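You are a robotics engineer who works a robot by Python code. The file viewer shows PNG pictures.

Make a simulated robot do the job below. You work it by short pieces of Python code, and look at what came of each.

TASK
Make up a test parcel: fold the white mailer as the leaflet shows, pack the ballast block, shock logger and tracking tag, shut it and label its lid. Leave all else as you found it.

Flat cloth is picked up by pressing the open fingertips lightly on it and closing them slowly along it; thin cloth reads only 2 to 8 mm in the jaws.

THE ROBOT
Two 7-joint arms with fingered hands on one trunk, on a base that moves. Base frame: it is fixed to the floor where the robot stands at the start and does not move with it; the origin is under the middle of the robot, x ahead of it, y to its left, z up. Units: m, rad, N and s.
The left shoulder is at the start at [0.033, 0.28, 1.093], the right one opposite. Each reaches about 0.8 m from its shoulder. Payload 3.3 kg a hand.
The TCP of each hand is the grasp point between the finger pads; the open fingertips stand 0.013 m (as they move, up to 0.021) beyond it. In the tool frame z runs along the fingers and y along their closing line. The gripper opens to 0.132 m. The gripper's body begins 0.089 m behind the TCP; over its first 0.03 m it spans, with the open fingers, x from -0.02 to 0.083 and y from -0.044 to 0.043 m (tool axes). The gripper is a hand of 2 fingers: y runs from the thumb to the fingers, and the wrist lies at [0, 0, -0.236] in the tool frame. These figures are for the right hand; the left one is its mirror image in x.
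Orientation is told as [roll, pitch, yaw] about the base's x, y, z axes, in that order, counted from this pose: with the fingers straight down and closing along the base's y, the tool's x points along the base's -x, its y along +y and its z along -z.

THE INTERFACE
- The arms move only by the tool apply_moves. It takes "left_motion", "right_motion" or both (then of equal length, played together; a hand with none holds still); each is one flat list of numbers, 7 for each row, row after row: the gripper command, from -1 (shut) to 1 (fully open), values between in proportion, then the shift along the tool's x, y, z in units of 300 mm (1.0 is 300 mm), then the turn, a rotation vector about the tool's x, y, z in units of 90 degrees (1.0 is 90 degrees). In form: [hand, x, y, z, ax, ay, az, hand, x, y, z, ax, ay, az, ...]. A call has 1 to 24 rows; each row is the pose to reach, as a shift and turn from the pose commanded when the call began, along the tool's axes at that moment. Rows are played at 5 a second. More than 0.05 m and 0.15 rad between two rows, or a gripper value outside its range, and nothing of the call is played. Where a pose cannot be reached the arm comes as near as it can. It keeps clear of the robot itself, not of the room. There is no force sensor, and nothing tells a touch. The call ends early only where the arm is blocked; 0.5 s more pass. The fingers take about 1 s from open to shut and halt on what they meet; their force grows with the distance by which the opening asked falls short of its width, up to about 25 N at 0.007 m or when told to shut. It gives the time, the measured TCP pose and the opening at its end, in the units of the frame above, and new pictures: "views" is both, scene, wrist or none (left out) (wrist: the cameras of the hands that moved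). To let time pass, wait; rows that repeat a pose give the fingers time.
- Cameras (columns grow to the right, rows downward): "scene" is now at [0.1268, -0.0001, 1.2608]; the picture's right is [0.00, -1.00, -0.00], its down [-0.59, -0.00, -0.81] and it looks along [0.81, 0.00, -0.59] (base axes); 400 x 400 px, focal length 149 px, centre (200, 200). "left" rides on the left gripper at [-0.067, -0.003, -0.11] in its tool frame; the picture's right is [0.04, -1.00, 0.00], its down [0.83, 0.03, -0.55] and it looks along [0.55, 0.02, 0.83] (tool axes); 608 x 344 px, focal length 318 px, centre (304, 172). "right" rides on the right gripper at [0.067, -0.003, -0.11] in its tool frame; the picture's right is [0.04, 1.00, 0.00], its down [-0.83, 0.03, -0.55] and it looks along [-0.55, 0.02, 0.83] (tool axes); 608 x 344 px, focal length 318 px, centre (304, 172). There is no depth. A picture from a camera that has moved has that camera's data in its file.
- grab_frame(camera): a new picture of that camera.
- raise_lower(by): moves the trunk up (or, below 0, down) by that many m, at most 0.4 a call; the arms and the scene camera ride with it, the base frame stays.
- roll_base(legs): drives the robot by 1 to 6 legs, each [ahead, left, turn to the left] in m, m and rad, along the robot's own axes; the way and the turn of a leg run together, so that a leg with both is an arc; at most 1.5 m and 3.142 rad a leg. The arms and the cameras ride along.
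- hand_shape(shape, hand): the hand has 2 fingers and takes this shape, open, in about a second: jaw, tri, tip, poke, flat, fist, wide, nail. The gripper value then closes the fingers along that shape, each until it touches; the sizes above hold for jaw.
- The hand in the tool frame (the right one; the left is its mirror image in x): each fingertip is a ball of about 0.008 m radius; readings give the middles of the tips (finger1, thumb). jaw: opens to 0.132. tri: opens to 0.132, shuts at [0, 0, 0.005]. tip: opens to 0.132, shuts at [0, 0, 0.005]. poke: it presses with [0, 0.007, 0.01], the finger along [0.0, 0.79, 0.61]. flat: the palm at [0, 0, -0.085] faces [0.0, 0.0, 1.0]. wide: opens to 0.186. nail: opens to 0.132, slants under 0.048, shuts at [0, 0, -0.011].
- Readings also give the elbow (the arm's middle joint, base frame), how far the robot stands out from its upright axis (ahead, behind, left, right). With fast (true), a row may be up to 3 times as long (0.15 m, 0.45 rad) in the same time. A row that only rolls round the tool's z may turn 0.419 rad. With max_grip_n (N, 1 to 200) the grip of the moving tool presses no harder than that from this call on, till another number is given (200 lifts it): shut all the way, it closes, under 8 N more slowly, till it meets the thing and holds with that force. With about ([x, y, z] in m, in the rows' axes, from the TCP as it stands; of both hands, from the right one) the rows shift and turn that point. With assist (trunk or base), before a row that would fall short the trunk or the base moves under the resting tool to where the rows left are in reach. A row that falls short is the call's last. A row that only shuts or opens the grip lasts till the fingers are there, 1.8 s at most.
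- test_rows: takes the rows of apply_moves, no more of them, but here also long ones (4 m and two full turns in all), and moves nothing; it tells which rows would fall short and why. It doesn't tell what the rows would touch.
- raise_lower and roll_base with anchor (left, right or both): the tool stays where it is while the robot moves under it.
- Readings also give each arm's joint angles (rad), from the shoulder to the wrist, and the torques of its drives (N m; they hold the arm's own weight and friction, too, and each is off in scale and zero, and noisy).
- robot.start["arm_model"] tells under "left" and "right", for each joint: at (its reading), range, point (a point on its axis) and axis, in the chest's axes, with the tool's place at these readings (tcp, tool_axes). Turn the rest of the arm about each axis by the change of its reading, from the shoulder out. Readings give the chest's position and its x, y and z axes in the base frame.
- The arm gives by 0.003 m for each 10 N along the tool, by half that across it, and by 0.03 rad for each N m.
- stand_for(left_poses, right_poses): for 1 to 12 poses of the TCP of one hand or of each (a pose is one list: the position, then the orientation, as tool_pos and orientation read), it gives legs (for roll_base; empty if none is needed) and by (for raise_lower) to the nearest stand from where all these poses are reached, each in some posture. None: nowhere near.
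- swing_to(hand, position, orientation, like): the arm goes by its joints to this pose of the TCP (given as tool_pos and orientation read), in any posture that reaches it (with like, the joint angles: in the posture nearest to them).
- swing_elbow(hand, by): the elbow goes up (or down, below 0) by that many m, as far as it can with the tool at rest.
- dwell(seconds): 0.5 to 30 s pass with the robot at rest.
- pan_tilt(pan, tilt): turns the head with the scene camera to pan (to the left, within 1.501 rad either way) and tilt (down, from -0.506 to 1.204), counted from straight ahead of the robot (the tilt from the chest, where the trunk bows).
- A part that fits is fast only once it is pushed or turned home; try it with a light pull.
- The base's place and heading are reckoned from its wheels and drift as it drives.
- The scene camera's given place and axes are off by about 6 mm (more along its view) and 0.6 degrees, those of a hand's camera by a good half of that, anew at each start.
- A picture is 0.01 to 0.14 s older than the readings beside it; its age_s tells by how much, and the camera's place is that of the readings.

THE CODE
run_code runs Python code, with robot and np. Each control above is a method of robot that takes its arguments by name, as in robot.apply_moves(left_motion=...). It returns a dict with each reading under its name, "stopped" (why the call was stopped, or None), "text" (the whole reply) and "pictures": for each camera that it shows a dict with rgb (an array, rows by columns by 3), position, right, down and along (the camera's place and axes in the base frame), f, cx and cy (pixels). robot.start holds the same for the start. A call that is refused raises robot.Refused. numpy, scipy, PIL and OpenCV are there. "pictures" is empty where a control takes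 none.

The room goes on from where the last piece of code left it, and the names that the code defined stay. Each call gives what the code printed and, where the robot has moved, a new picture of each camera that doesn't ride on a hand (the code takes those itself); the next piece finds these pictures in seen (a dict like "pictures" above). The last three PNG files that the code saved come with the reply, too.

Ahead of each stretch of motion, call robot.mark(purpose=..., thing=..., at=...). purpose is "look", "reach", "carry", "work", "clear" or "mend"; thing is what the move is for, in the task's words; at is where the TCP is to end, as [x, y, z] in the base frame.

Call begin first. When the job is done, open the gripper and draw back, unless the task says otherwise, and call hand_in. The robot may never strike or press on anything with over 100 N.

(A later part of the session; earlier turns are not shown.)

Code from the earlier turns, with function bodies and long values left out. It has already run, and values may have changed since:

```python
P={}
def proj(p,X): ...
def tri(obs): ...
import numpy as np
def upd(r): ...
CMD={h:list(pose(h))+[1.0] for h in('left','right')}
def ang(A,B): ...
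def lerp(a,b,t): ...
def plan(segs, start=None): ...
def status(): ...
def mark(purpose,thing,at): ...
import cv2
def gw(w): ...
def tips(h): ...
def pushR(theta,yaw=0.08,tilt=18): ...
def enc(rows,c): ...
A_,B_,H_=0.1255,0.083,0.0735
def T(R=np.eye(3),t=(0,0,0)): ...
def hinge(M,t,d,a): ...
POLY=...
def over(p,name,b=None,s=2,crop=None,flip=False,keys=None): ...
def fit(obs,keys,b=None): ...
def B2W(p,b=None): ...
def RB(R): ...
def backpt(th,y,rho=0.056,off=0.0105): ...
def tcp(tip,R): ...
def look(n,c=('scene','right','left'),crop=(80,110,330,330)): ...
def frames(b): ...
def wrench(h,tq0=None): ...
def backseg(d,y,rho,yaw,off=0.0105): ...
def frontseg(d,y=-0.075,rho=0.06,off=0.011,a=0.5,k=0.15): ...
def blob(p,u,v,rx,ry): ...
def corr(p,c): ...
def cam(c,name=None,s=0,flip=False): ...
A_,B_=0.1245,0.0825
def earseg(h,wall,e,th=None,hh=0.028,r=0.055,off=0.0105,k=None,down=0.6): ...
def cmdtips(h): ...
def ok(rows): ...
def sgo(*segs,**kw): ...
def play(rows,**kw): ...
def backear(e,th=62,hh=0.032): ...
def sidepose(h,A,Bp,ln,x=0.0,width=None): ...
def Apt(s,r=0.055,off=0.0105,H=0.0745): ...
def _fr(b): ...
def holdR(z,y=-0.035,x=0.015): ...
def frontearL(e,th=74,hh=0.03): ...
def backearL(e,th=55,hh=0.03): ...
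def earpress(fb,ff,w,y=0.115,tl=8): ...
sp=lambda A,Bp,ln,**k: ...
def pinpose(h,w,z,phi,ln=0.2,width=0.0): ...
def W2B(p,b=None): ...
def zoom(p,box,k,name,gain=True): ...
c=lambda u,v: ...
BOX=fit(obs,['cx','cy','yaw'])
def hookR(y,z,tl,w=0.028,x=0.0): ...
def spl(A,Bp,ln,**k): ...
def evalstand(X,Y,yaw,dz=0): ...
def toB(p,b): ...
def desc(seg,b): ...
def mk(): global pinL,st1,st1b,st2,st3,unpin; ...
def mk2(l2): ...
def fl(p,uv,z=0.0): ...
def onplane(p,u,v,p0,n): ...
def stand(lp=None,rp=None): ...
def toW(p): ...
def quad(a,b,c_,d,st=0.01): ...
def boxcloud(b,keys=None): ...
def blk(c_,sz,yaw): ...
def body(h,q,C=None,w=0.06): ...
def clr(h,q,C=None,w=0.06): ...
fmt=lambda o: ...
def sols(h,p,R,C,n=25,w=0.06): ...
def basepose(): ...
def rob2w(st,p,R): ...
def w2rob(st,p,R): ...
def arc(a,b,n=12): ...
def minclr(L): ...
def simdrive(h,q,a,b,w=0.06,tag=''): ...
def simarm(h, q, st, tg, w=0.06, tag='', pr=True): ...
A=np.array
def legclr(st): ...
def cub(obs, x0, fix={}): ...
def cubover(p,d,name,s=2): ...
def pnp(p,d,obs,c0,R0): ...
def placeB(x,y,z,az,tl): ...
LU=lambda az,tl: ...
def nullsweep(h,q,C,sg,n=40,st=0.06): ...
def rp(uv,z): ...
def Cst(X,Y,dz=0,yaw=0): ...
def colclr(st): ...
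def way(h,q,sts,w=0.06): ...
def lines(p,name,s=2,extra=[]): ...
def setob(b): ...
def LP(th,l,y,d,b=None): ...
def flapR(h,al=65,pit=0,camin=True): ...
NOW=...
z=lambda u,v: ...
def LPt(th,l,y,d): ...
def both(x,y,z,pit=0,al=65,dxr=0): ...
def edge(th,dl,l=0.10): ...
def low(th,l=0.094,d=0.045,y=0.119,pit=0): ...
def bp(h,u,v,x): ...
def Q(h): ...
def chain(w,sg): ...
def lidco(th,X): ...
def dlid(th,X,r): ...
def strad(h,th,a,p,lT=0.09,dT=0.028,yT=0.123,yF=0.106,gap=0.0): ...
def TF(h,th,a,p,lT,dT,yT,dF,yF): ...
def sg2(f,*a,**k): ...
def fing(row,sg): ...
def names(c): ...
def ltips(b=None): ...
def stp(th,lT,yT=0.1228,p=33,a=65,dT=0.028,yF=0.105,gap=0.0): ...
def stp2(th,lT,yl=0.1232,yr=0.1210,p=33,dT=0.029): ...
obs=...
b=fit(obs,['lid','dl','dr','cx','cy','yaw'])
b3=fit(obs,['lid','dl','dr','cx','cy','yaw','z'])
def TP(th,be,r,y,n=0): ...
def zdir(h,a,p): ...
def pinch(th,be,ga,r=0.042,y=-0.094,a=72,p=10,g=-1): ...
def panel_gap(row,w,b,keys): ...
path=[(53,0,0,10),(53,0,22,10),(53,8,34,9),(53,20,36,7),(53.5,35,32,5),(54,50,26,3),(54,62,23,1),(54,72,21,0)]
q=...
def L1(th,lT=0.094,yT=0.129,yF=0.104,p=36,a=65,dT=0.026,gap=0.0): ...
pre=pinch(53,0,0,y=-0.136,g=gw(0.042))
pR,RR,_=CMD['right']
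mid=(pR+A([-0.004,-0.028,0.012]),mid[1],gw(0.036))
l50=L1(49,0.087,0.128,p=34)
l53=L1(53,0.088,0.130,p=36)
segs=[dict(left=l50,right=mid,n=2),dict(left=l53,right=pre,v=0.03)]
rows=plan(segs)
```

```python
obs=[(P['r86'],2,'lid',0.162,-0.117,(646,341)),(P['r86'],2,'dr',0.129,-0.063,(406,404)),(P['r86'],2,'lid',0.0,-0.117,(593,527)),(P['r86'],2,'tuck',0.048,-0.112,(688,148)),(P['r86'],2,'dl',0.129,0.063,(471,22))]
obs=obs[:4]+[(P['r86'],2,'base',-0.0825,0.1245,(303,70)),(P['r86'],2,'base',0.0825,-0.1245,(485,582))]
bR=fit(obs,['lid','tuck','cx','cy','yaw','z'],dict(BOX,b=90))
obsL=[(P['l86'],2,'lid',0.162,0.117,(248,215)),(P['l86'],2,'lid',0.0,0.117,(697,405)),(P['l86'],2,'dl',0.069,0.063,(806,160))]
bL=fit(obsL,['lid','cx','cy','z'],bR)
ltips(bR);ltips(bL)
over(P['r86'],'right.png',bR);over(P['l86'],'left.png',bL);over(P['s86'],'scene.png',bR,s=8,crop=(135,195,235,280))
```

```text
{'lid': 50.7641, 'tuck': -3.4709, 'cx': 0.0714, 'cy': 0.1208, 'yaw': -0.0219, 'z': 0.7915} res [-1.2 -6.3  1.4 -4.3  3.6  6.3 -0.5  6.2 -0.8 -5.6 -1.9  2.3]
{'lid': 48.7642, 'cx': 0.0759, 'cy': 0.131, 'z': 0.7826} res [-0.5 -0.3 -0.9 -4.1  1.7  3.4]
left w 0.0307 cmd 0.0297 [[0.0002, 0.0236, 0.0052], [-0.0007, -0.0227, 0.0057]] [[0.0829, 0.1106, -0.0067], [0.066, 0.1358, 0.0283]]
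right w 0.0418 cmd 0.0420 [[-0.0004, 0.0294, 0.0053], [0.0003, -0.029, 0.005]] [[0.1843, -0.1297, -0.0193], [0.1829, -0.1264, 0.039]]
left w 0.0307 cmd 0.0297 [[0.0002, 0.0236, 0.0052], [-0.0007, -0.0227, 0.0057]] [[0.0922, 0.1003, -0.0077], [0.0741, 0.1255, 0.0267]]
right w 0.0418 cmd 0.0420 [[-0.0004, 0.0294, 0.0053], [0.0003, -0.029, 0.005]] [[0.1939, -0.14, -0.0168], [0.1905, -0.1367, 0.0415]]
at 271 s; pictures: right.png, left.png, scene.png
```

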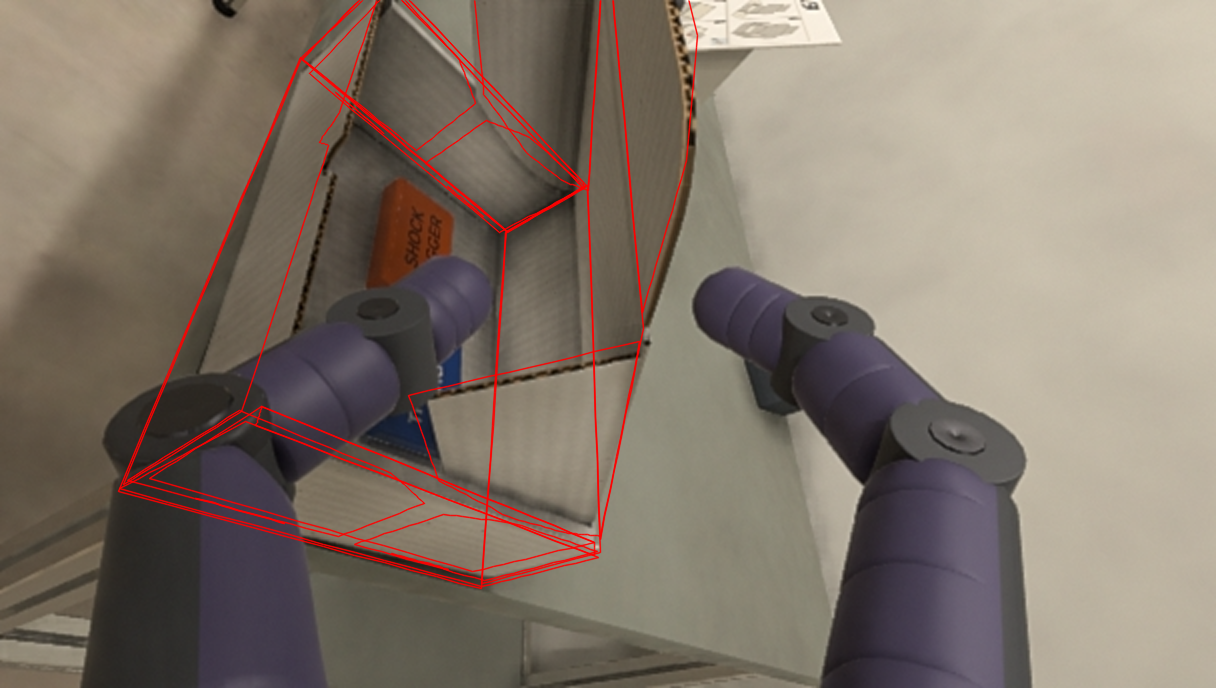

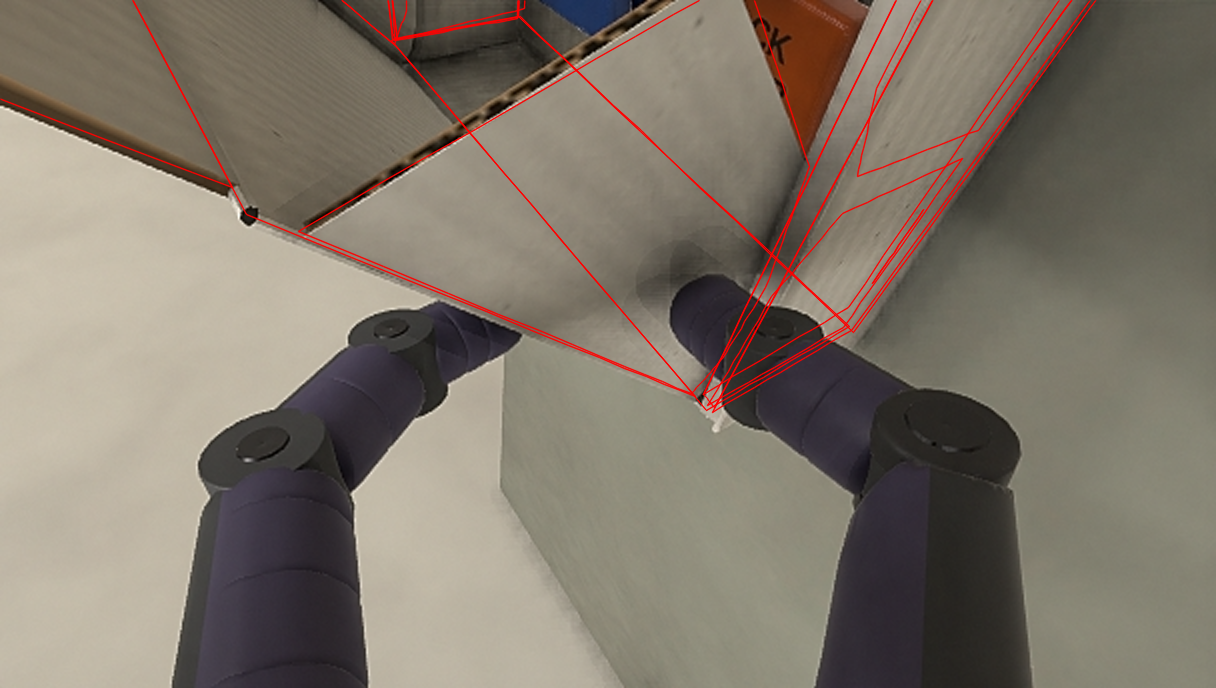

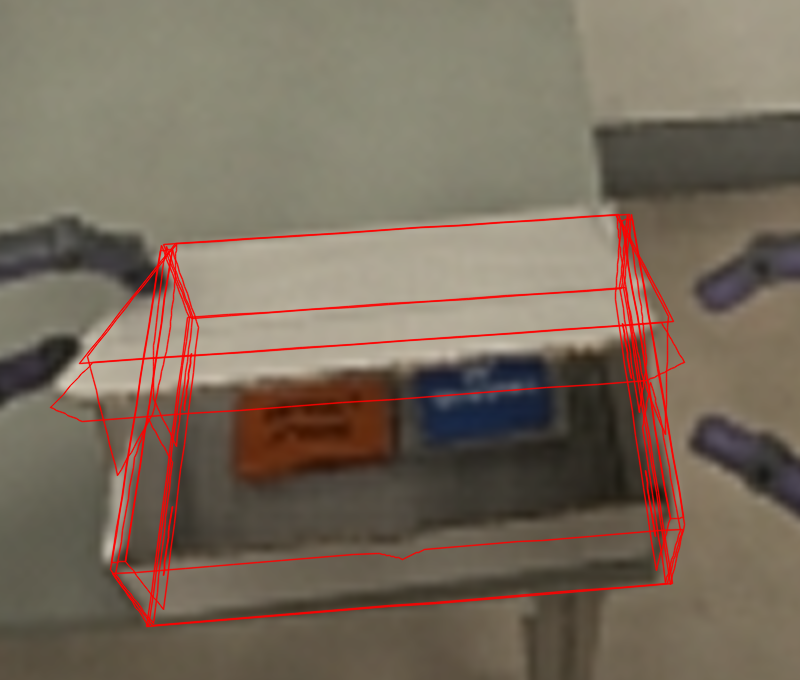

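```python
def sc(u,v,o=(135,195),k=8): return (o[0]+u/k,o[1]+v/k)
obsS=[(P['s86'],1,'f',-0.0735,0.123,sc(108,563)),(P['s86'],1,'f',-0.0735,-0.123,sc(660,500)),(P['s86'],1,'tuck',0.064,0.096,sc(80,397)),(P['s86'],1,'tuck',0.064,-0.096,sc(612,347))]
obsR=obs[:5]+[(P['r86'],2,'f',-0.0735,0.123,(380,8)),(P['r86'],2,'f',-0.0735,-0.01,(332,178))]
bb=fit(obsR+obsL+obsS*3,['lid','tuck','cx','cy','yaw','z','b','f'],dict(BOX,b=90))
ltips(bb)
over(P['r86'],'right.png',bb);over(P['s86'],'scene.png',bb,s=8,crop=(135,195,235,280))
# tuck corner by triangulation
print(tri([(P['r86'],688/2,148/2),(P['s86'],*sc(638,330))]))
Fm=frames(bb);print((Fm['tuck']@[0.048,-0.112,0,1])[:3],(Fm['tuck']@[0,-0.112,0,1])[:3],tips('right'))
```

```text
{'lid': 47.456, 'tuck': -2.3339, 'cx': 0.0765, 'cy': 0.1284, 'yaw': -0.0261, 'z': 0.7805, 'b': 90.5711, 'f': 93.0882} res [-1.7 -6.9  5.4 -9.9 -3.9  2.1 -0.2 13.4 -0.7 -0.6  6.6 -4.6  4.8 -6.1  1.  -1.4 -1.4 -8.3 -1.3  0.3 -0.5 -0.9 -0.2  1.9 -1.6  0.2  0.9  1.8 -0.5
 -0.9 -0.2  1.9 -1.6  0.2  0.9  1.8 -0.5 -0.9 -0.2  1.9 -1.6  0.2  0.9  1.8]
left w 0.0307 cmd 0.0297 [[0.0002, 0.0236, 0.0052], [-0.0007, -0.0227, 0.0057]] [[0.094, 0.1029, -0.0078], [0.0755, 0.1281, 0.0264]]
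right w 0.0418 cmd 0.0420 [[-0.0004, 0.0294, 0.0053], [0.0003, -0.029, 0.005]] [[0.1951, -0.1377, -0.0162], [0.191, -0.1345, 0.0419]]
(array([0.0035, 0.0261, 0.9981]), [array([5.2, 3.3]), array([-0.3,  0.9])])
[0.0006 0.0184 0.9959] [0.0349 0.0175 0.9623] [[ 0.0205 -0.0078  0.9965]
 [-0.0152 -0.0037  0.9505]]
at 271 s; pictures: right.png, scene.png
```

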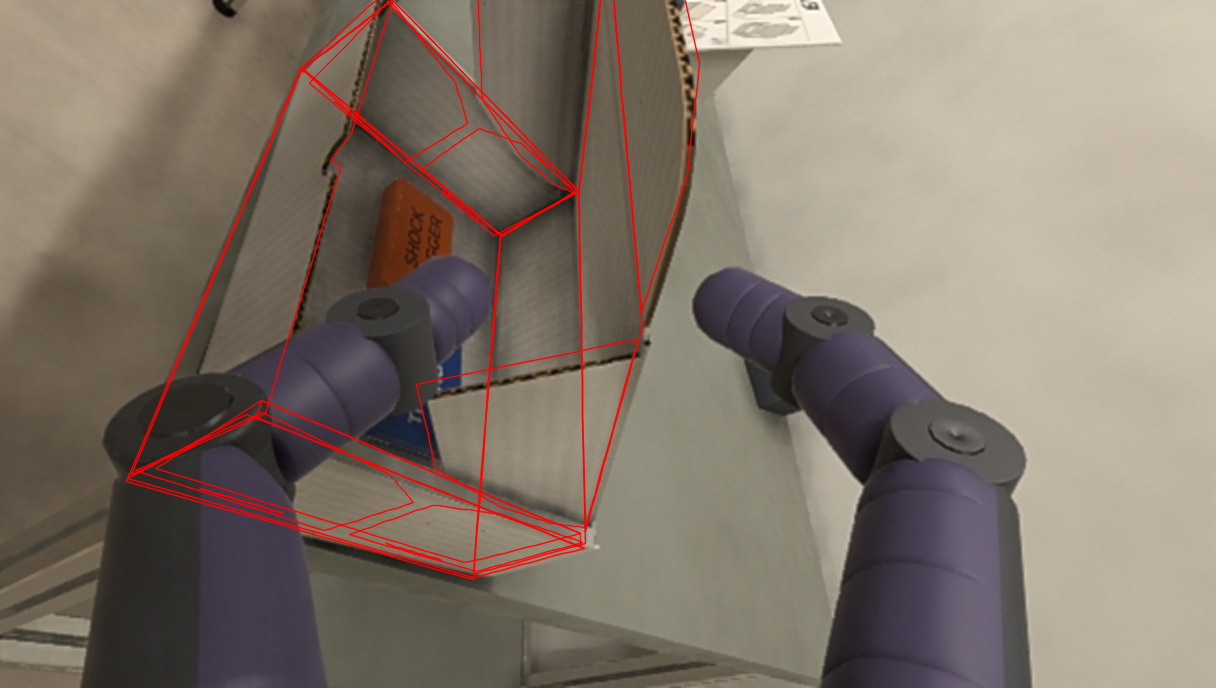

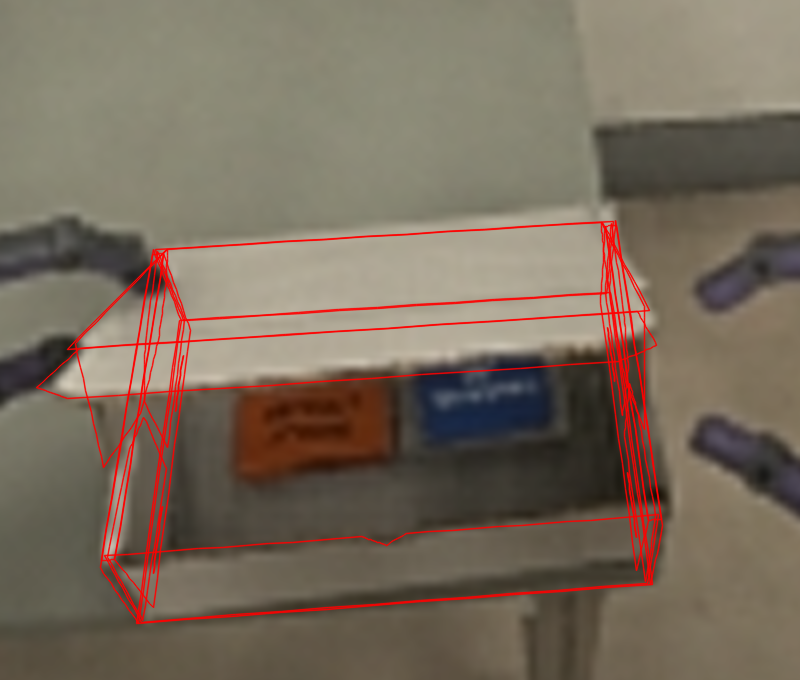

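```python
XH=0.0825;HZ=0.0735
BOX.update(bb);BOX.update(b=90,f=91,lid=48.0,tuck=-2,cx=0.078,cy=0.1285,yaw=-0.012,z=0.781);setob(BOX)
RP=0.038;YP=-0.092
a1=pinch(48,-2,0,r=RP,y=-0.125,p=12,g=gw(0.036));a2=pinch(48,-2,0,r=RP,y=YP,p=12,g=gw(0.026));a3=(a2[0],a2[1],-1)
print(a1[0]-CMD['right'][0])
for row in (a1,a2): print(panel_gap(row,(row[2]+1)*0.066,BOX,['dr','tuck']))
mark('reach','tuck of the mailer',a2[0])
sgo(dict(right=a1),dict(right=a2,v=0.02),dict(right=a3),max_grip_n=30)
status();ltips()
_=look(87,('scene','right'),crop=(110,170,270,300))
```

```text
[0.0112 0.0079 0.0147]
{'Fdr': 0.0429, 'Ftuck': 0.0199, 'Tdr': 0.0427, 'Ttuck': 0.0193}
{'Fdr': 0.0451, 'Ftuck': 0.0115, 'Tdr': 0.0468, 'Ttuck': 0.0124}
left p [0.0905 0.2478 0.9064] err [ 0.2 -1.6  0. ] aerr 0.008 w 0.0298 q [1.094, 1.161, -1.62, 2.025, -0.3, -0.003, 1.026] tq [6.57, 4.83, 4.13, 2.2, -0.28, -0.02, 0.02]
right p [0.0097 0.0322 0.9903] err [-0.7 -1.4  0.2] aerr 0.004 w 0.0001 q [1.103, 0.939, -1.803, 2.126, 0.112, 0.084, 1.712] tq [7.07, 1.0, 4.46, 2.43, 1.11, 0.34, 0.07]
left w 0.0298 cmd 0.0297 [[0.0002, 0.0233, 0.0051], [-0.0007, -0.0227, 0.0057]] [[0.0941, 0.1026, -0.0065], [0.0753, 0.1276, 0.0272]]
right w 0.0001 cmd 0.0000 [[0.0002, 0.006, 0.0058], [-0.0004, -0.0071, 0.0043]] [[0.2, -0.092, -0.0071], [0.2004, -0.0928, 0.0061]]
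at 273 s; pictures: scene, scene.png, right.png
```

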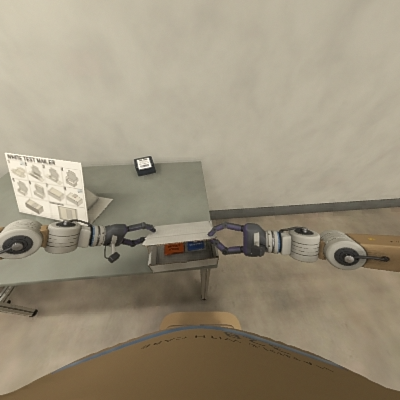

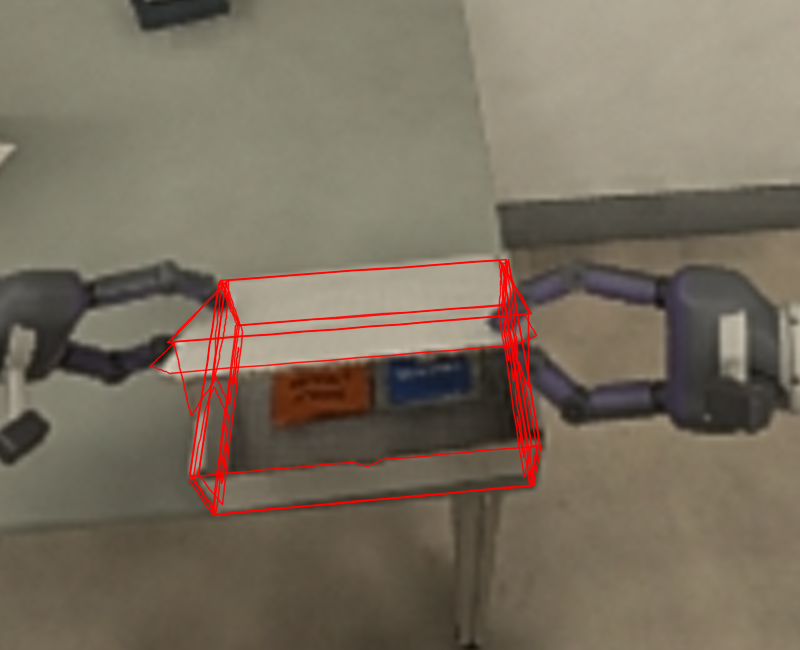

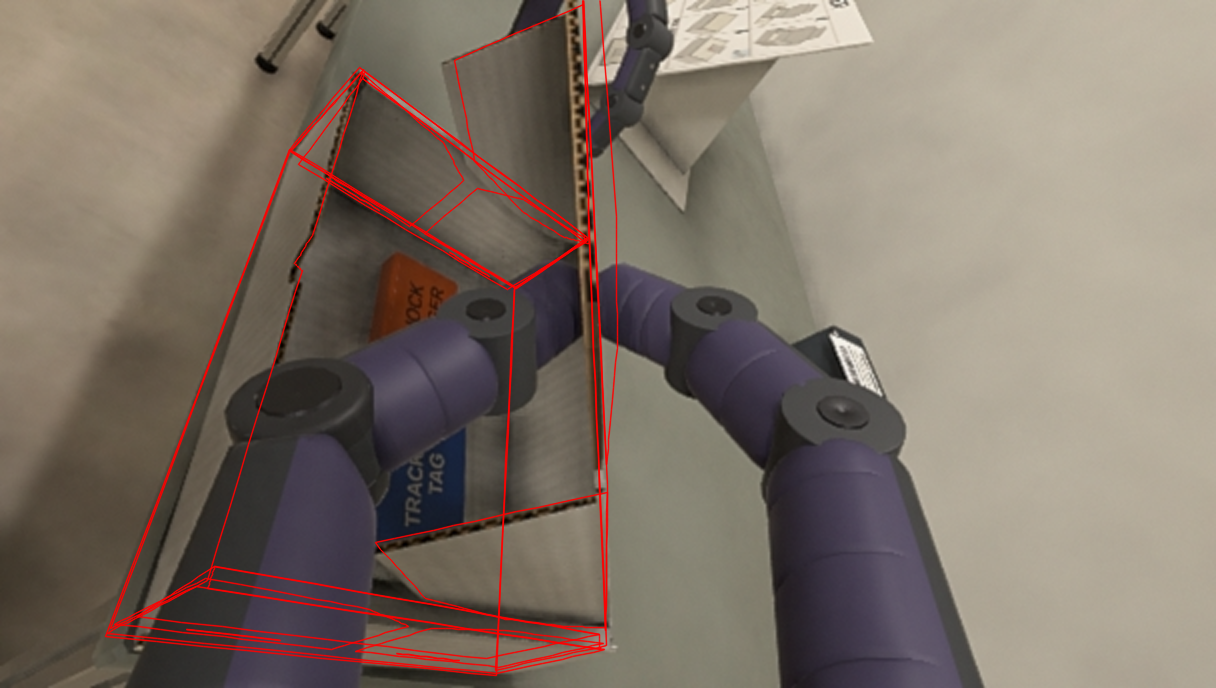

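```python
path=[(48.3,0,15,11),(48.6,3,28,10),(49,12,34,9),(49.5,25,34,7)]
segs=[dict(right=pinch(th,be,ga,r=RP,y=YP,p=p)) for th,be,ga,p in path]
mark('work','tuck of the mailer',segs[-1]['right'][0])
sgo(*segs);BOX.update(lid=49.5,tuck=25);status();ltips()
_=look(88,('scene','right'),crop=(110,170,270,300))
```

```text
left p [0.0896 0.2488 0.9054] err [-0.7 -0.6 -1. ] aerr 0.006 w 0.0288 q [1.093, 1.161, -1.62, 2.023, -0.302, -0.003, 1.028] tq [7.54, 4.52, 5.17, 2.49, 0.49, 0.06, 0.04]
right p [-0.0002  0.0323  0.9704] err [ 1.5 -1.4  0. ] aerr 0.012 w 0.0001 q [1.037, 0.911, -1.922, 2.056, 0.307, 0.187, 0.517] tq [6.97, 0.54, 4.28, 2.98, 1.21, 0.54, -0.37]
left w 0.0288 cmd 0.0297 [[0.0001, 0.0203, 0.0046], [-0.0007, -0.0227, 0.0057]] [[0.093, 0.1056, -0.0055], [0.0761, 0.1287, 0.0266]]
right w 0.0001 cmd 0.0000 [[-0.0003, 0.0075, 0.0041], [0.0005, -0.0078, 0.0045]] [[0.2014, -0.0917, 0.0109], [0.1889, -0.0944, 0.0194]]
at 276 s; pictures: scene, scene.png, right.png
```

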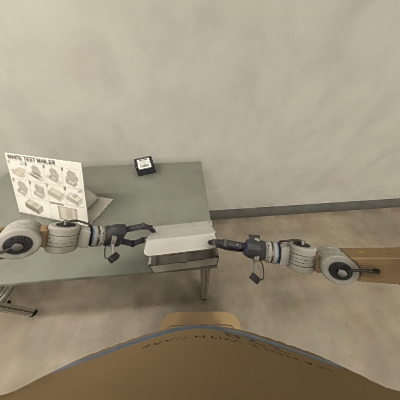

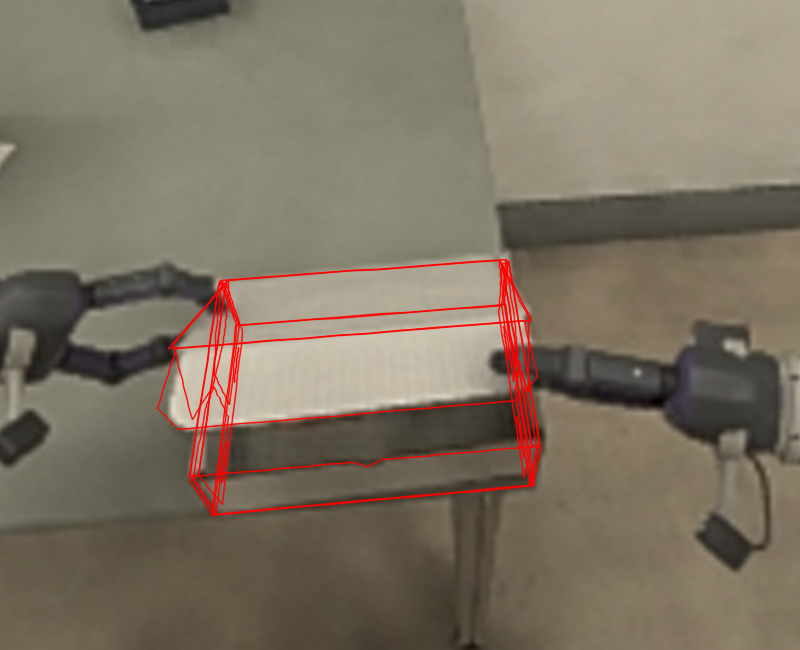

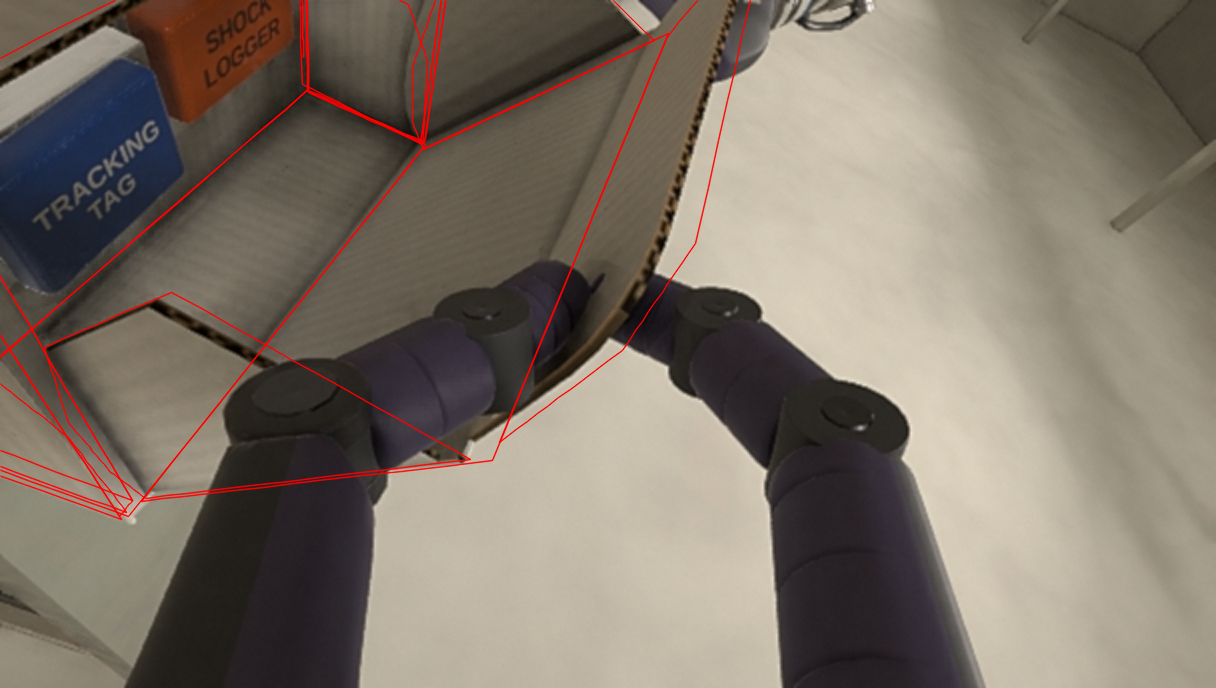

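```python
path=[(50,38,32,5),(50.5,52,28,3),(51,64,25,1),(51.5,74,23,0)]
segs=[dict(right=pinch(th,be,ga,r=RP,y=YP,p=p)) for th,be,ga,p in path]
print(panel_gap(segs[-1]['right'],0.0,dict(BOX,lid=51.5,tuck=74),['dr','tuck']))
mark('work','tuck of the mailer',segs[-1]['right'][0])
sgo(*segs);BOX.update(lid=51.5,tuck=74);status();ltips()
_=look(89,crop=(110,170,270,300))
```

```text
{'Fdr': 0.0368, 'Ftuck': -0.0026, 'Tdr': 0.0053, 'Ttuck': -0.0013}
left p [0.0898 0.2486 0.905 ] err [-0.5 -0.7 -1.4] aerr 0.006 w 0.03 q [1.091, 1.159, -1.621, 2.021, -0.3, -0.003, 1.026] tq [8.39, 3.98, 6.01, 2.83, 1.03, 0.24, 0.04]
right p [0.0006 0.0319 0.9334] err [ 0.2 -1.7  0.1] aerr 0.014 w 0.0001 q [0.909, 0.791, -1.981, 1.794, 0.525, 0.419, -0.162] tq [6.49, 0.48, 3.06, 2.53, 0.88, 0.25, -0.38]
left w 0.03 cmd 0.0297 [[-0.0004, 0.0227, 0.0051], [-0.0007, -0.0227, 0.0057]] [[0.0933, 0.1036, -0.0099], [0.0766, 0.1286, 0.0242]]
right w 0.0001 cmd 0.0000 [[-0.0003, 0.0075, 0.0041], [0.0, -0.0084, 0.0048]] [[0.1796, -0.0917, 0.0368], [0.1641, -0.0951, 0.0352]]
at 278 s; pictures: scene, scene.png, right.png, left.png
```

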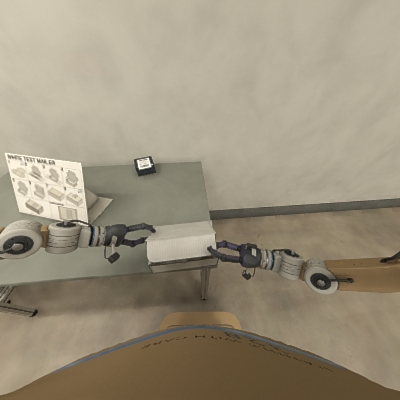

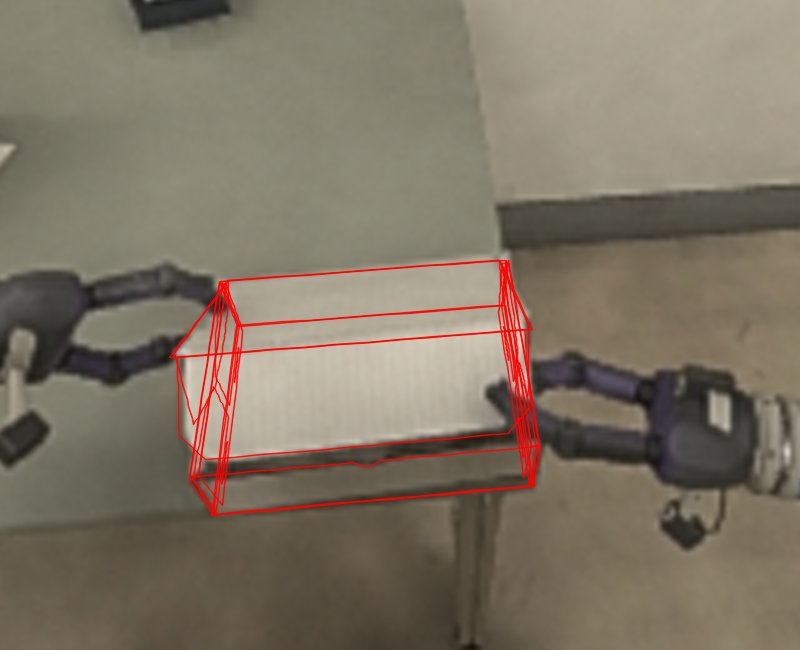

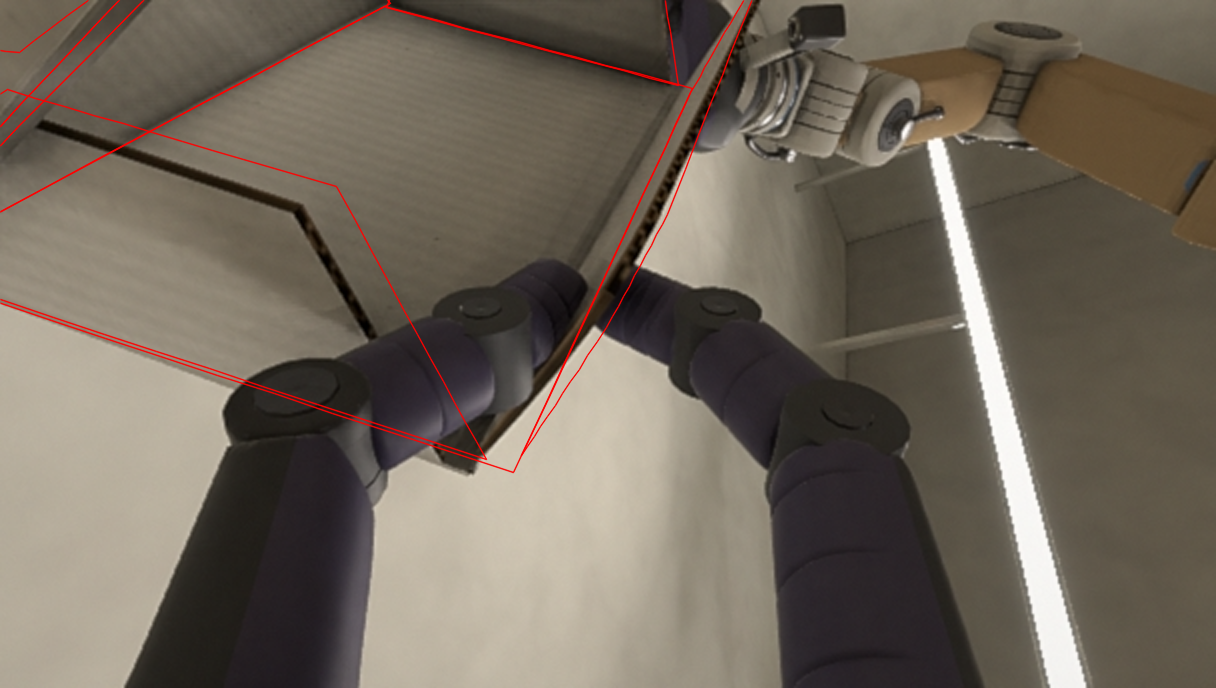

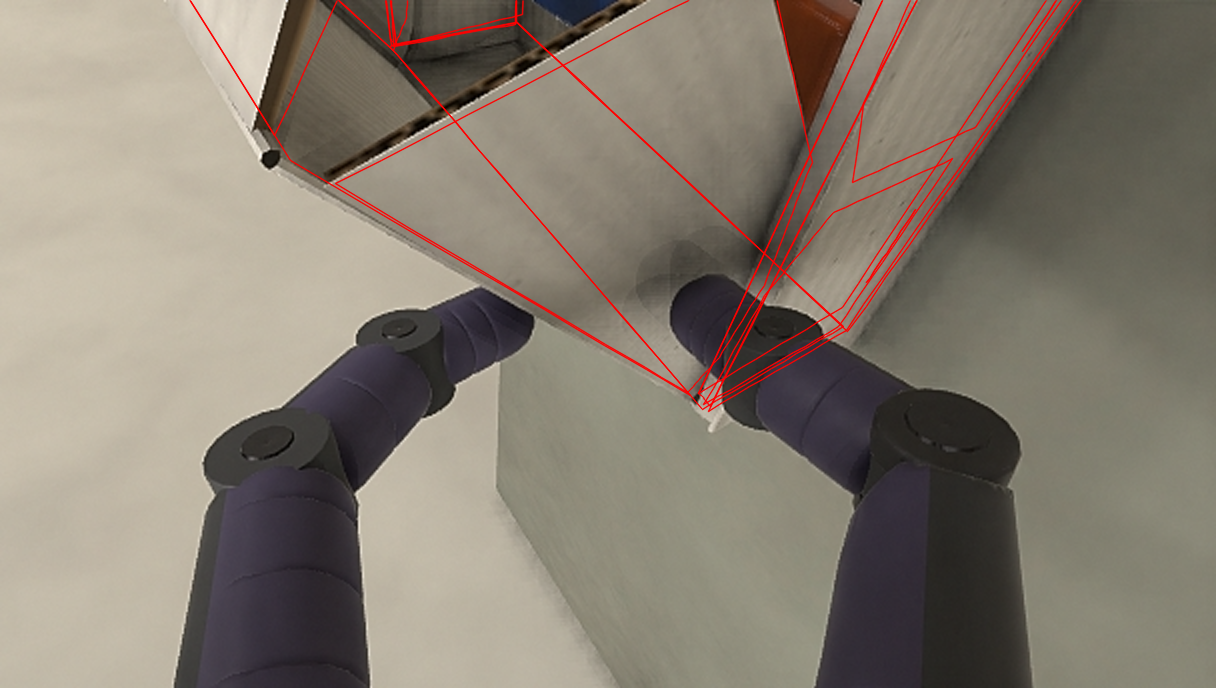

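```python
obs=[(P['r89'],2,'lid',0.162,-0.117,(471,470)),(P['r89'],2,'dr',0.129,-0.063,(300,206)),(P['r89'],2,'lid',0.0,0.117,(388,4)),(P['r89'],2,'dl',0.129,0.063,(667,-20)),
 (P['l89'],2,'lid',0.162,0.117,(269,159)),(P['l89'],2,'lid',0.0,0.117,(697,403))]
obs.pop(3)
b=fit(obs,['lid','cx','cy','yaw','dr'])
from scipy.optimize import minimize_scalar
def linefit(p,pts,pan,a_,b_,key,b,lo,hi):
    def f(v):
        F=frames(dict(b,**{key:v}))[pan];u=proj(p,A([(F@[*a_,0,1])[:3],(F@[*b_,0,1])[:3]]))*2
        d=(u[1]-u[0])/np.linalg.norm(u[1]-u[0]);return sum((d[0]*(q[1]-u[0][1])-d[1]*(q[0]-u[0][0]))**2 for q in pts)
    o=minimize_scalar(f,bounds=(lo,hi),method='bounded');return o.x,np.sqrt(o.fun/len(pts))
print(linefit(P['l89'],[(302,0),(285,62)],'tuck',(0,0.112),(0.03,0.112),'tuck',b,30,110))
print(linefit(P['r89'],[(752,10),(660,205)],'tuck',(0.062,0.05),(0.062,-0.08),'tuck',b,30,110))
BOX.update(b);BOX['tuck']=71;setob(BOX);ltips()
over(P['r89'],'right.png');over(P['l89'],'left.png')
```

```text
{'lid': 51.0654, 'cx': 0.0834, 'cy': 0.1297, 'yaw': 0.0399, 'dr': 91.7848} res [ 1.7  6.8  1.7  2.2  1.4 -0.7  4.6 -0.6  2.4  1.7]
(np.float64(68.27224455692533), np.float64(0.3263803499137148))
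(np.float64(70.42218021479722), np.float64(2.2053285896777575))
left w 0.03 cmd 0.0297 [[-0.0004, 0.0227, 0.0051], [-0.0007, -0.0227, 0.0057]] [[0.0934, 0.1016, -0.0091], [0.0755, 0.127, 0.024]]
right w 0.0001 cmd 0.0000 [[-0.0003, 0.0075, 0.0041], [0.0, -0.0084, 0.0048]] [[0.1871, -0.0884, 0.0445], [0.1718, -0.0925, 0.0429]]
at 278 s; pictures: right.png, left.png
```

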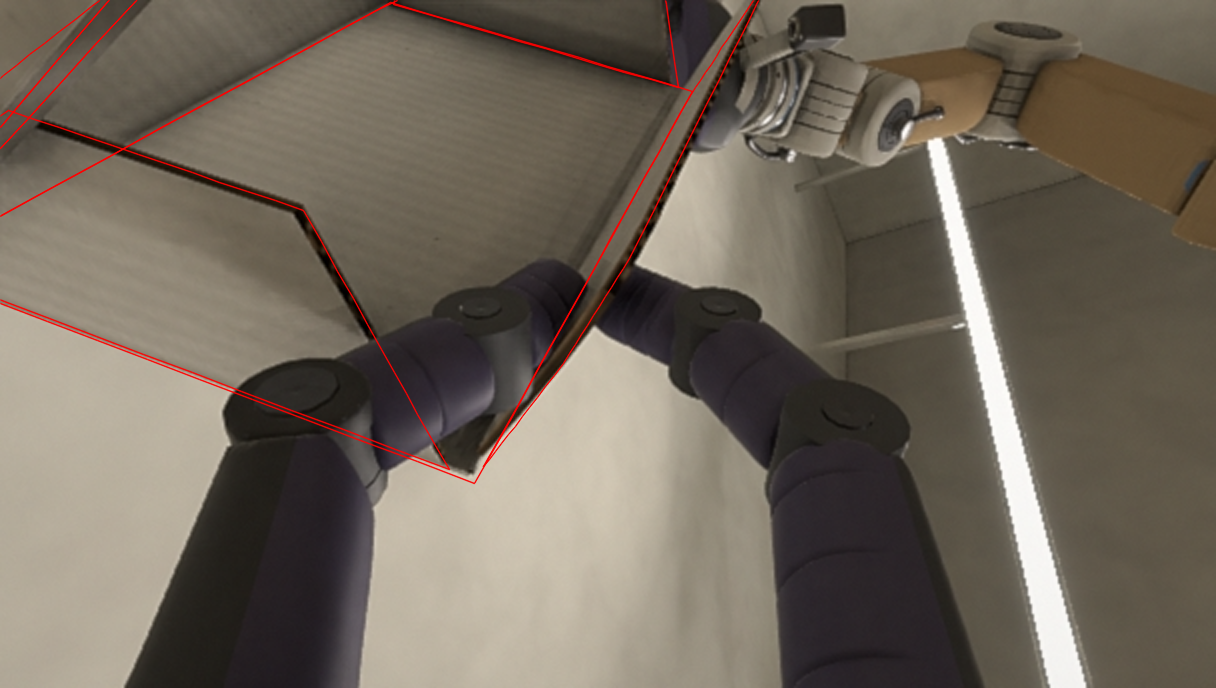

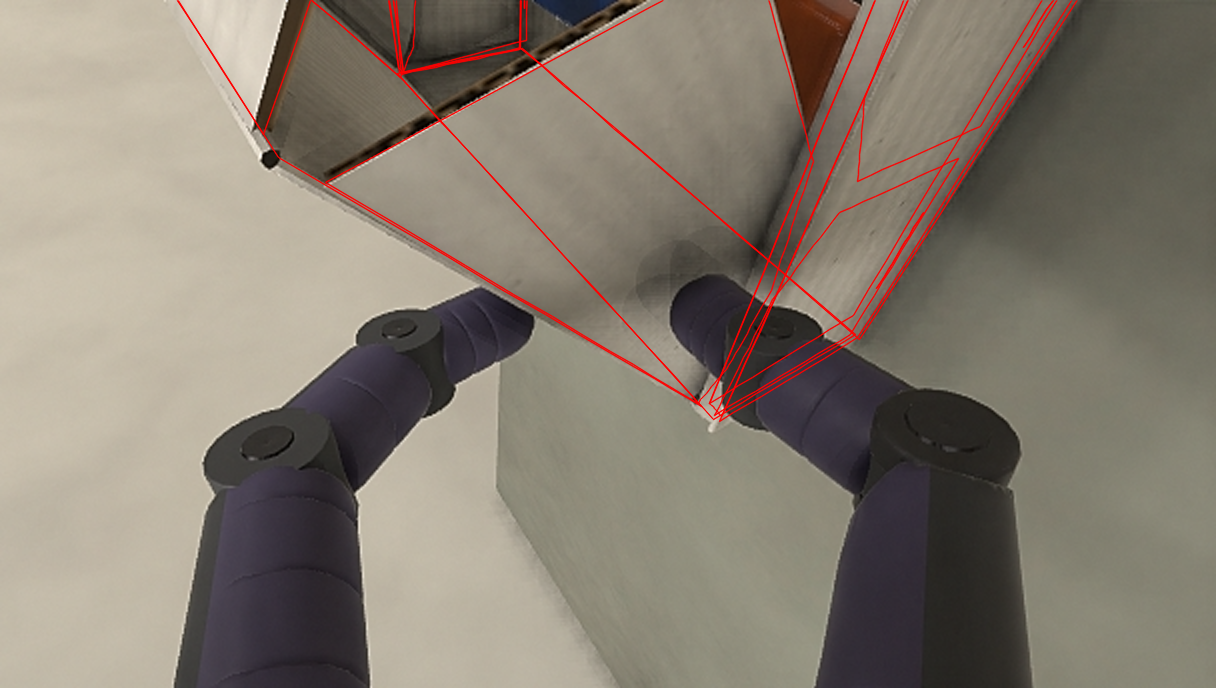

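```python
def LF(th,l=0.125,yF=0.102,gap=0.0,a=75,p=50,dy=0.040,dx=-0.008):
    z=zdir('left',a,p);F=LPt(th,l,yF,-0.0095-gap);D=A([dx,dy,0]);D[2]=-(D@z)/z[2];T_=F+D
    u=-D/np.linalg.norm(D);R=np.c_[np.cross(u,z),u,z];w=np.linalg.norm(D)-0.017
    return (B2W((F+T_)/2-0.005*z+0.0005*u),RB(R),gw(w))
def RT(th,be,r,y=0.0,gap=0.0,a=50,p=35,uz=0.5):
    z=zdir('right',a,p);h_=np.cross([0,0,1],z);h_/=np.linalg.norm(h_);v=np.cross(z,h_);k=uz/v[2]
    u=h_*np.sqrt(1-k*k)+v*k;R=np.c_[np.cross(u,z),u,z]
    f=np.radians(th+be);n=A([np.cos(f),0,np.sin(f)])
    ball=TP(th,be,r,y,0.0095+gap);sg=-1 if u@n>0 else 1
    return (B2W(ball-sg*0.008*u-0.005*z),RB(R),-1)
c0=pinch(51,70,27,r=0.047,y=-0.0905,a=69,p=0)
print(c0[0]-CMD['right'][0],ang(c0[1],CMD['right'][1]))
c1=pinch(51.3,80,26,r=0.047,y=-0.0905,a=67,p=0);c2=pinch(51.5,89,25,r=0.047,y=-0.0905,a=64,p=0)
print(panel_gap(c1,0,dict(BOX,tuck=80),['dr','tuck']),panel_gap(c2,0,dict(BOX,lid=51.5,tuck=89),['dr','tuck','sr','f']))
# release
e1=pinch(51.5,68,15,r=0.047,y=-0.096,a=64,p=4,g=gw(0.022))
e2=pinch(51.5,56,15,r=0.048,y=-0.134,a=62,p=12,g=gw(0.03))
e3=RT(51.5,48,0.066,-0.12,0.035,a=58,p=26)
e4=RT(51.5,48,0.052,0.0,0.014)
rows=plan([dict(right=c1),dict(right=c2),dict(right=e1,n=3),dict(right=e2,n=2),dict(right=e3,n=3),dict(right=e4)])
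for row in rows['right']: print('w %.3f'%((row[2]+1)*0.066),np.round(W2B(row[0]),3),panel_gap(row,(row[2]+1)*0.066,dict(BOX,lid=51.5,tuck=50),['dr','tuck']))
fin=[(52,70,0.051),(54,90,0.05),(58,104,0.047),(63,111,0.043),(69,111,0.036),(75,104,0.030)]
for th,be,r_ in fin:
    row=RT(th,be,r_);print(th,be,np.round(W2B(row[0]),3),'tip',np.round(TP(th,be,0.063,0),3),panel_gap(row,0,dict(BOX,lid=th,tuck=be),['tuck','f']))
q=simarm('right',Q('right'),NOW,[x[:2] for x in (c2,e2,e3,e4)]+[RT(*f_)[:2] for f_ in fin],w=0)
for th in (51,70,90):
    row=LF(th);print(th,(row[2]+1)*0.066,panel_gap(row,(row[2]+1)*0.066,dict(BOX,lid=th,tuck=90),['lid','dl','sl']))
q=simarm('left',Q('left'),NOW,[LF(t)[:2] for t in (51,70,90)],w=0.03)
print(ok(plan([dict(right=x) for x in (c2,e2,e3,e4)]+[dict(right=RT(*f_),left=LF(f_[0])) for f_ in fin])))
```

```text
[ 0.0017 -0.0014 -0.001 ] 0.0005901719268694398
{'Fdr': 0.0385, 'Ftuck': -0.0034, 'Tdr': 0.0095, 'Ttuck': -0.0014} {'Fdr': 0.0334, 'Ftuck': -0.0033, 'Fsr': 0.0665, 'Ff': 0.0569, 'Tdr': 0.0051, 'Ttuck': -0.0018, 'Tsr': 0.0481, 'Tf': 0.05}
w 0.000 [-0.084 -0.093  0.148] {'Fdr': 0.0421, 'Ftuck': -0.0049, 'Tdr': 0.0124, 'Ttuck': 0.0141}
w 0.000 [-0.081 -0.094  0.144] {'Fdr': 0.0384, 'Ftuck': 0.0005, 'Tdr': 0.0094, 'Ttuck': 0.0183}
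w 0.000 [-0.078 -0.094  0.141] {'Fdr': 0.0359, 'Ftuck': 0.0042, 'Tdr': 0.0072, 'Ttuck': 0.021}
w 0.000 [-0.076 -0.094  0.138] {'Fdr': 0.0334, 'Ftuck': 0.0081, 'Tdr': 0.0051, 'Ttuck': 0.0237}
w 0.005 [-0.079 -0.095  0.141] {'Fdr': 0.038, 'Ftuck': 0.0017, 'Tdr': 0.0075, 'Ttuck': 0.0224}
w 0.011 [-0.081 -0.097  0.145] {'Fdr': 0.0426, 'Ftuck': -0.0046, 'Tdr': 0.0096, 'Ttuck': 0.0215}
w 0.017 [-0.084 -0.098  0.148] {'Fdr': 0.0471, 'Ftuck': -0.0101, 'Tdr': 0.0119, 'Ttuck': 0.021}
w 0.022 [-0.087 -0.1    0.151] {'Fdr': 0.0513, 'Ftuck': -0.0094, 'Tdr': 0.0143, 'Ttuck': 0.0208}
w 0.026 [-0.089 -0.119  0.156] {'Fdr': 0.0494, 'Ftuck': -0.0024, 'Tdr': 0.0178, 'Ttuck': 0.0205}
w 0.030 [-0.092 -0.137  0.161] {'Fdr': 0.0524, 'Ftuck': 0.0095, 'Tdr': 0.0319, 'Ttuck': 0.0311}
w 0.020 [-0.103 -0.131  0.178] {'Fdr': 0.0638, 'Ftuck': 0.021, 'Tdr': 0.043, 'Ttuck': 0.0154}
w 0.010 [-0.113 -0.125  0.196] {'Fdr': 0.0758, 'Ftuck': 0.0344, 'Tdr': 0.058, 'Ttuck': 0.02}
w 0.000 [-0.124 -0.119  0.214] {'Fdr': 0.0889, 'Ftuck': 0.049, 'Tdr': 0.0763, 'Ttuck': 0.0398}
w 0.000 [-0.119 -0.088  0.209] {'Fdr': 0.0893, 'Ftuck': 0.0416, 'Tdr': 0.074, 'Ttuck': 0.0313}
w 0.000 [-0.114 -0.058  0.205] {'Fdr': 0.099, 'Ftuck': 0.0359, 'Tdr': 0.0722, 'Ttuck': 0.0259}
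w 0.000 [-0.11  -0.027  0.2  ] {'Fdr': 0.116, 'Ftuck': 0.0304, 'Tdr': 0.075, 'Ttuck': 0.0206}
w 0.000 [-0.105  0.003  0.196] {'Fdr': 0.1377, 'Ftuck': 0.0249, 'Tdr': 0.0876, 'Ttuck': 0.0152}
52 70 [-0.099  0.003  0.161] tip [-0.099  0.     0.14 ] {'Ftuck': 0.01, 'Ff': 0.0812, 'Ttuck': -0.0006, 'Tf': 0.0722}
54 90 [-0.091  0.003  0.141] tip [-0.086  0.     0.118] {'Ftuck': 0.0096, 'Ff': 0.0597, 'Ttuck': -0.0006, 'Tf': 0.0512}
58 104 [-0.084  0.003  0.124] tip [-0.074  0.     0.099] {'Ftuck': 0.0083, 'Ff': 0.0427, 'Ttuck': -0.0005, 'Tf': 0.0352}
63 111 [-0.081  0.003  0.112] tip [-0.068  0.     0.084] {'Ftuck': 0.0069, 'Ff': 0.0303, 'Ttuck': -0.0004, 'Tf': 0.0235}
69 111 [-0.084  0.003  0.102] tip [-0.069  0.     0.069] {'Ftuck': 0.0061, 'Ff': 0.0207, 'Ttuck': -0.0004, 'Tf': 0.0138}
75 104 [-0.09   0.003  0.092] tip [-0.075  0.     0.052] {'Ftuck': 0.0062, 'Ff': 0.0125, 'Ttuck': -0.0004, 'Tf': 0.0047}
 rows 21 err 0.007 mar 0.03 box -0.008 leaf 0.514 disp 0.642 wall 0.743 table 1.000 q [ 1.19  0.31 -2.16  2.06  0.28 -0.87  0.33] elb [-0.07 -0.27  1.11]
51 0.03620479141160794 {'Flid': -0.0, 'Fdl': 0.0074, 'Fsl': 0.0809, 'Tlid': 0.0239, 'Tdl': 0.0161, 'Tsl': 0.0467}
70 0.03620479141160794 {'Flid': -0.0, 'Fdl': 0.0074, 'Fsl': 0.0482, 'Tlid': 0.0261, 'Tdl': 0.0161, 'Tsl': 0.0163}
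90 0.03620479141160794 {'Flid': -0.0, 'Fdl': 0.0074, 'Fsl': 0.0155, 'Tlid': 0.0256, 'Tdl': 0.0161, 'Tsl': 0.008}
 rows 6 err 0.000 mar 0.37 box -0.009 leaf 0.322 disp 0.545 wall 0.692 table 0.113 q [ 1.12  1.07 -1.68  2.08 -0.51 -0.2   1.06] elb [-0.11  0.61  1.16]
True
at 278 s; pictures: scene
```

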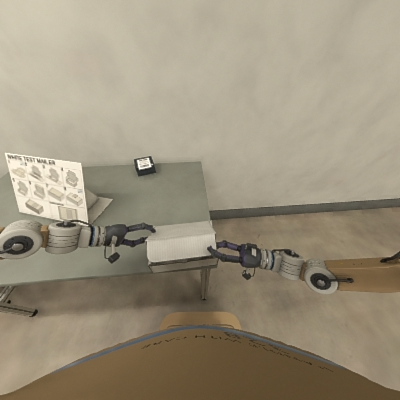

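```python
e2=pinch(51.5,58,15,r=0.048,y=-0.136,a=66,p=8,g=gw(0.03))
e3=RT(51.5,48,0.052,-0.118,0.016,a=70,p=22,uz=0.33)
e4=RT(51.5,48,0.052,0.02,0.012,a=58,p=28,uz=0.36)
q=Q('right')
for nm,x in(('c2',c2),('e2',e2),('e3',e3),('e4',e4)): q=simarm('right',q,NOW,[x[:2]],w=0,tag=nm)
e23=lerp(list(e2),list(e3),0.6);e23=(e23[0]+A([-0.004,-0.008,0]),e23[1],gw(0.004))
rows=plan([dict(right=e2,n=1),dict(right=e23,n=2),dict(right=e3),dict(right=e4)],start=dict(CMD,right=list(e2)))
for row in rows['right']: print('w %.3f'%((row[2]+1)*0.066),np.round(W2B(row[0]),3),panel_gap(row,(row[2]+1)*0.066,dict(BOX,lid=51.5,tuck=48),['dr','tuck']))
lA=LF(51,0.108,0.103,gap=0.004,a=70,p=43,dy=0.034,dx=-0.004);lB=LF(51,0.125,0.102,gap=0.0005)
rowsL=plan([dict(left=lA),dict(left=lB)])
for row in rowsL['left']: print(panel_gap(row,(row[2]+1)*0.066,BOX,['lid','dl']))
```

```text
c2 rows 3 err 0.000 mar 0.56 box -0.005 leaf 0.598 disp 0.665 wall 0.743 table 1.000 q [ 0.87  0.76 -2.    1.75  0.62  0.35 -0.47] elb [-0.17 -0.37  1.08]
e2 rows 5 err 0.000 mar 0.54 box -0.007 leaf 0.608 disp 0.672 wall 0.747 table 1.000 q [ 1.    1.   -1.98  1.97  0.37  0.31  0.19] elb [-0.2  -0.42  1.13]
e3 rows 5 err 0.000 mar 0.26 box 0.017 leaf 0.643 disp 0.703 wall 0.767 table 1.000 q [ 1.34  1.03 -2.01  2.26  0.02 -0.01 -0.18] elb [-0.18 -0.43  1.18]
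e4 rows 4 err 0.000 mar 0.18 box 0.031 leaf 0.530 disp 0.669 wall 0.774 table 1.000 q [ 1.26  0.42 -1.92  2.29  0.03 -0.84  0.13] elb [-0.07 -0.29  1.14]
w 0.030 [-0.091 -0.14   0.159] {'Fdr': 0.0532, 'Ftuck': 0.0107, 'Tdr': 0.0304, 'Ttuck': 0.0333}
w 0.021 [-0.096 -0.138  0.166] {'Fdr': 0.0575, 'Ftuck': 0.0135, 'Tdr': 0.0355, 'Ttuck': 0.0239}
w 0.013 [-0.101 -0.137  0.174] {'Fdr': 0.0614, 'Ftuck': 0.0169, 'Tdr': 0.042, 'Ttuck': 0.0172}
w 0.004 [-0.106 -0.135  0.181] {'Fdr': 0.0648, 'Ftuck': 0.0207, 'Tdr': 0.0497, 'Ttuck': 0.0152}
w 0.002 [-0.107 -0.127  0.188] {'Fdr': 0.0667, 'Ftuck': 0.0219, 'Tdr': 0.0511, 'Ttuck': 0.0129}
w 0.000 [-0.108 -0.119  0.195] {'Fdr': 0.0694, 'Ftuck': 0.0251, 'Tdr': 0.0541, 'Ttuck': 0.0166}
w 0.000 [-0.108 -0.084  0.195] {'Fdr': 0.0782, 'Ftuck': 0.0224, 'Tdr': 0.0494, 'Ttuck': 0.0145}
w 0.000 [-0.107 -0.049  0.194] {'Fdr': 0.0984, 'Ftuck': 0.0215, 'Tdr': 0.0496, 'Ttuck': 0.0135}
w 0.000 [-0.107 -0.014  0.193] {'Fdr': 0.1249, 'Ftuck': 0.0205, 'Tdr': 0.0661, 'Ttuck': 0.0125}
w 0.000 [-0.107  0.021  0.192] {'Fdr': 0.1548, 'Ftuck': 0.0195, 'Tdr': 0.0919, 'Ttuck': 0.0115}
{'Flid': 0.0029, 'Fdl': 0.0087, 'Tlid': 0.016, 'Tdl': 0.0072}
{'Flid': 0.0041, 'Fdl': 0.0093, 'Tlid': 0.0165, 'Tdl': 0.0112}
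{'Flid': 0.0024, 'Fdl': 0.0085, 'Tlid': 0.02, 'Tdl': 0.0136}
{'Flid': 0.0006, 'Fdl': 0.0078, 'Tlid': 0.0234, 'Tdl': 0.0161}
at 278 s; pictures: none, as the robot has not moved
```

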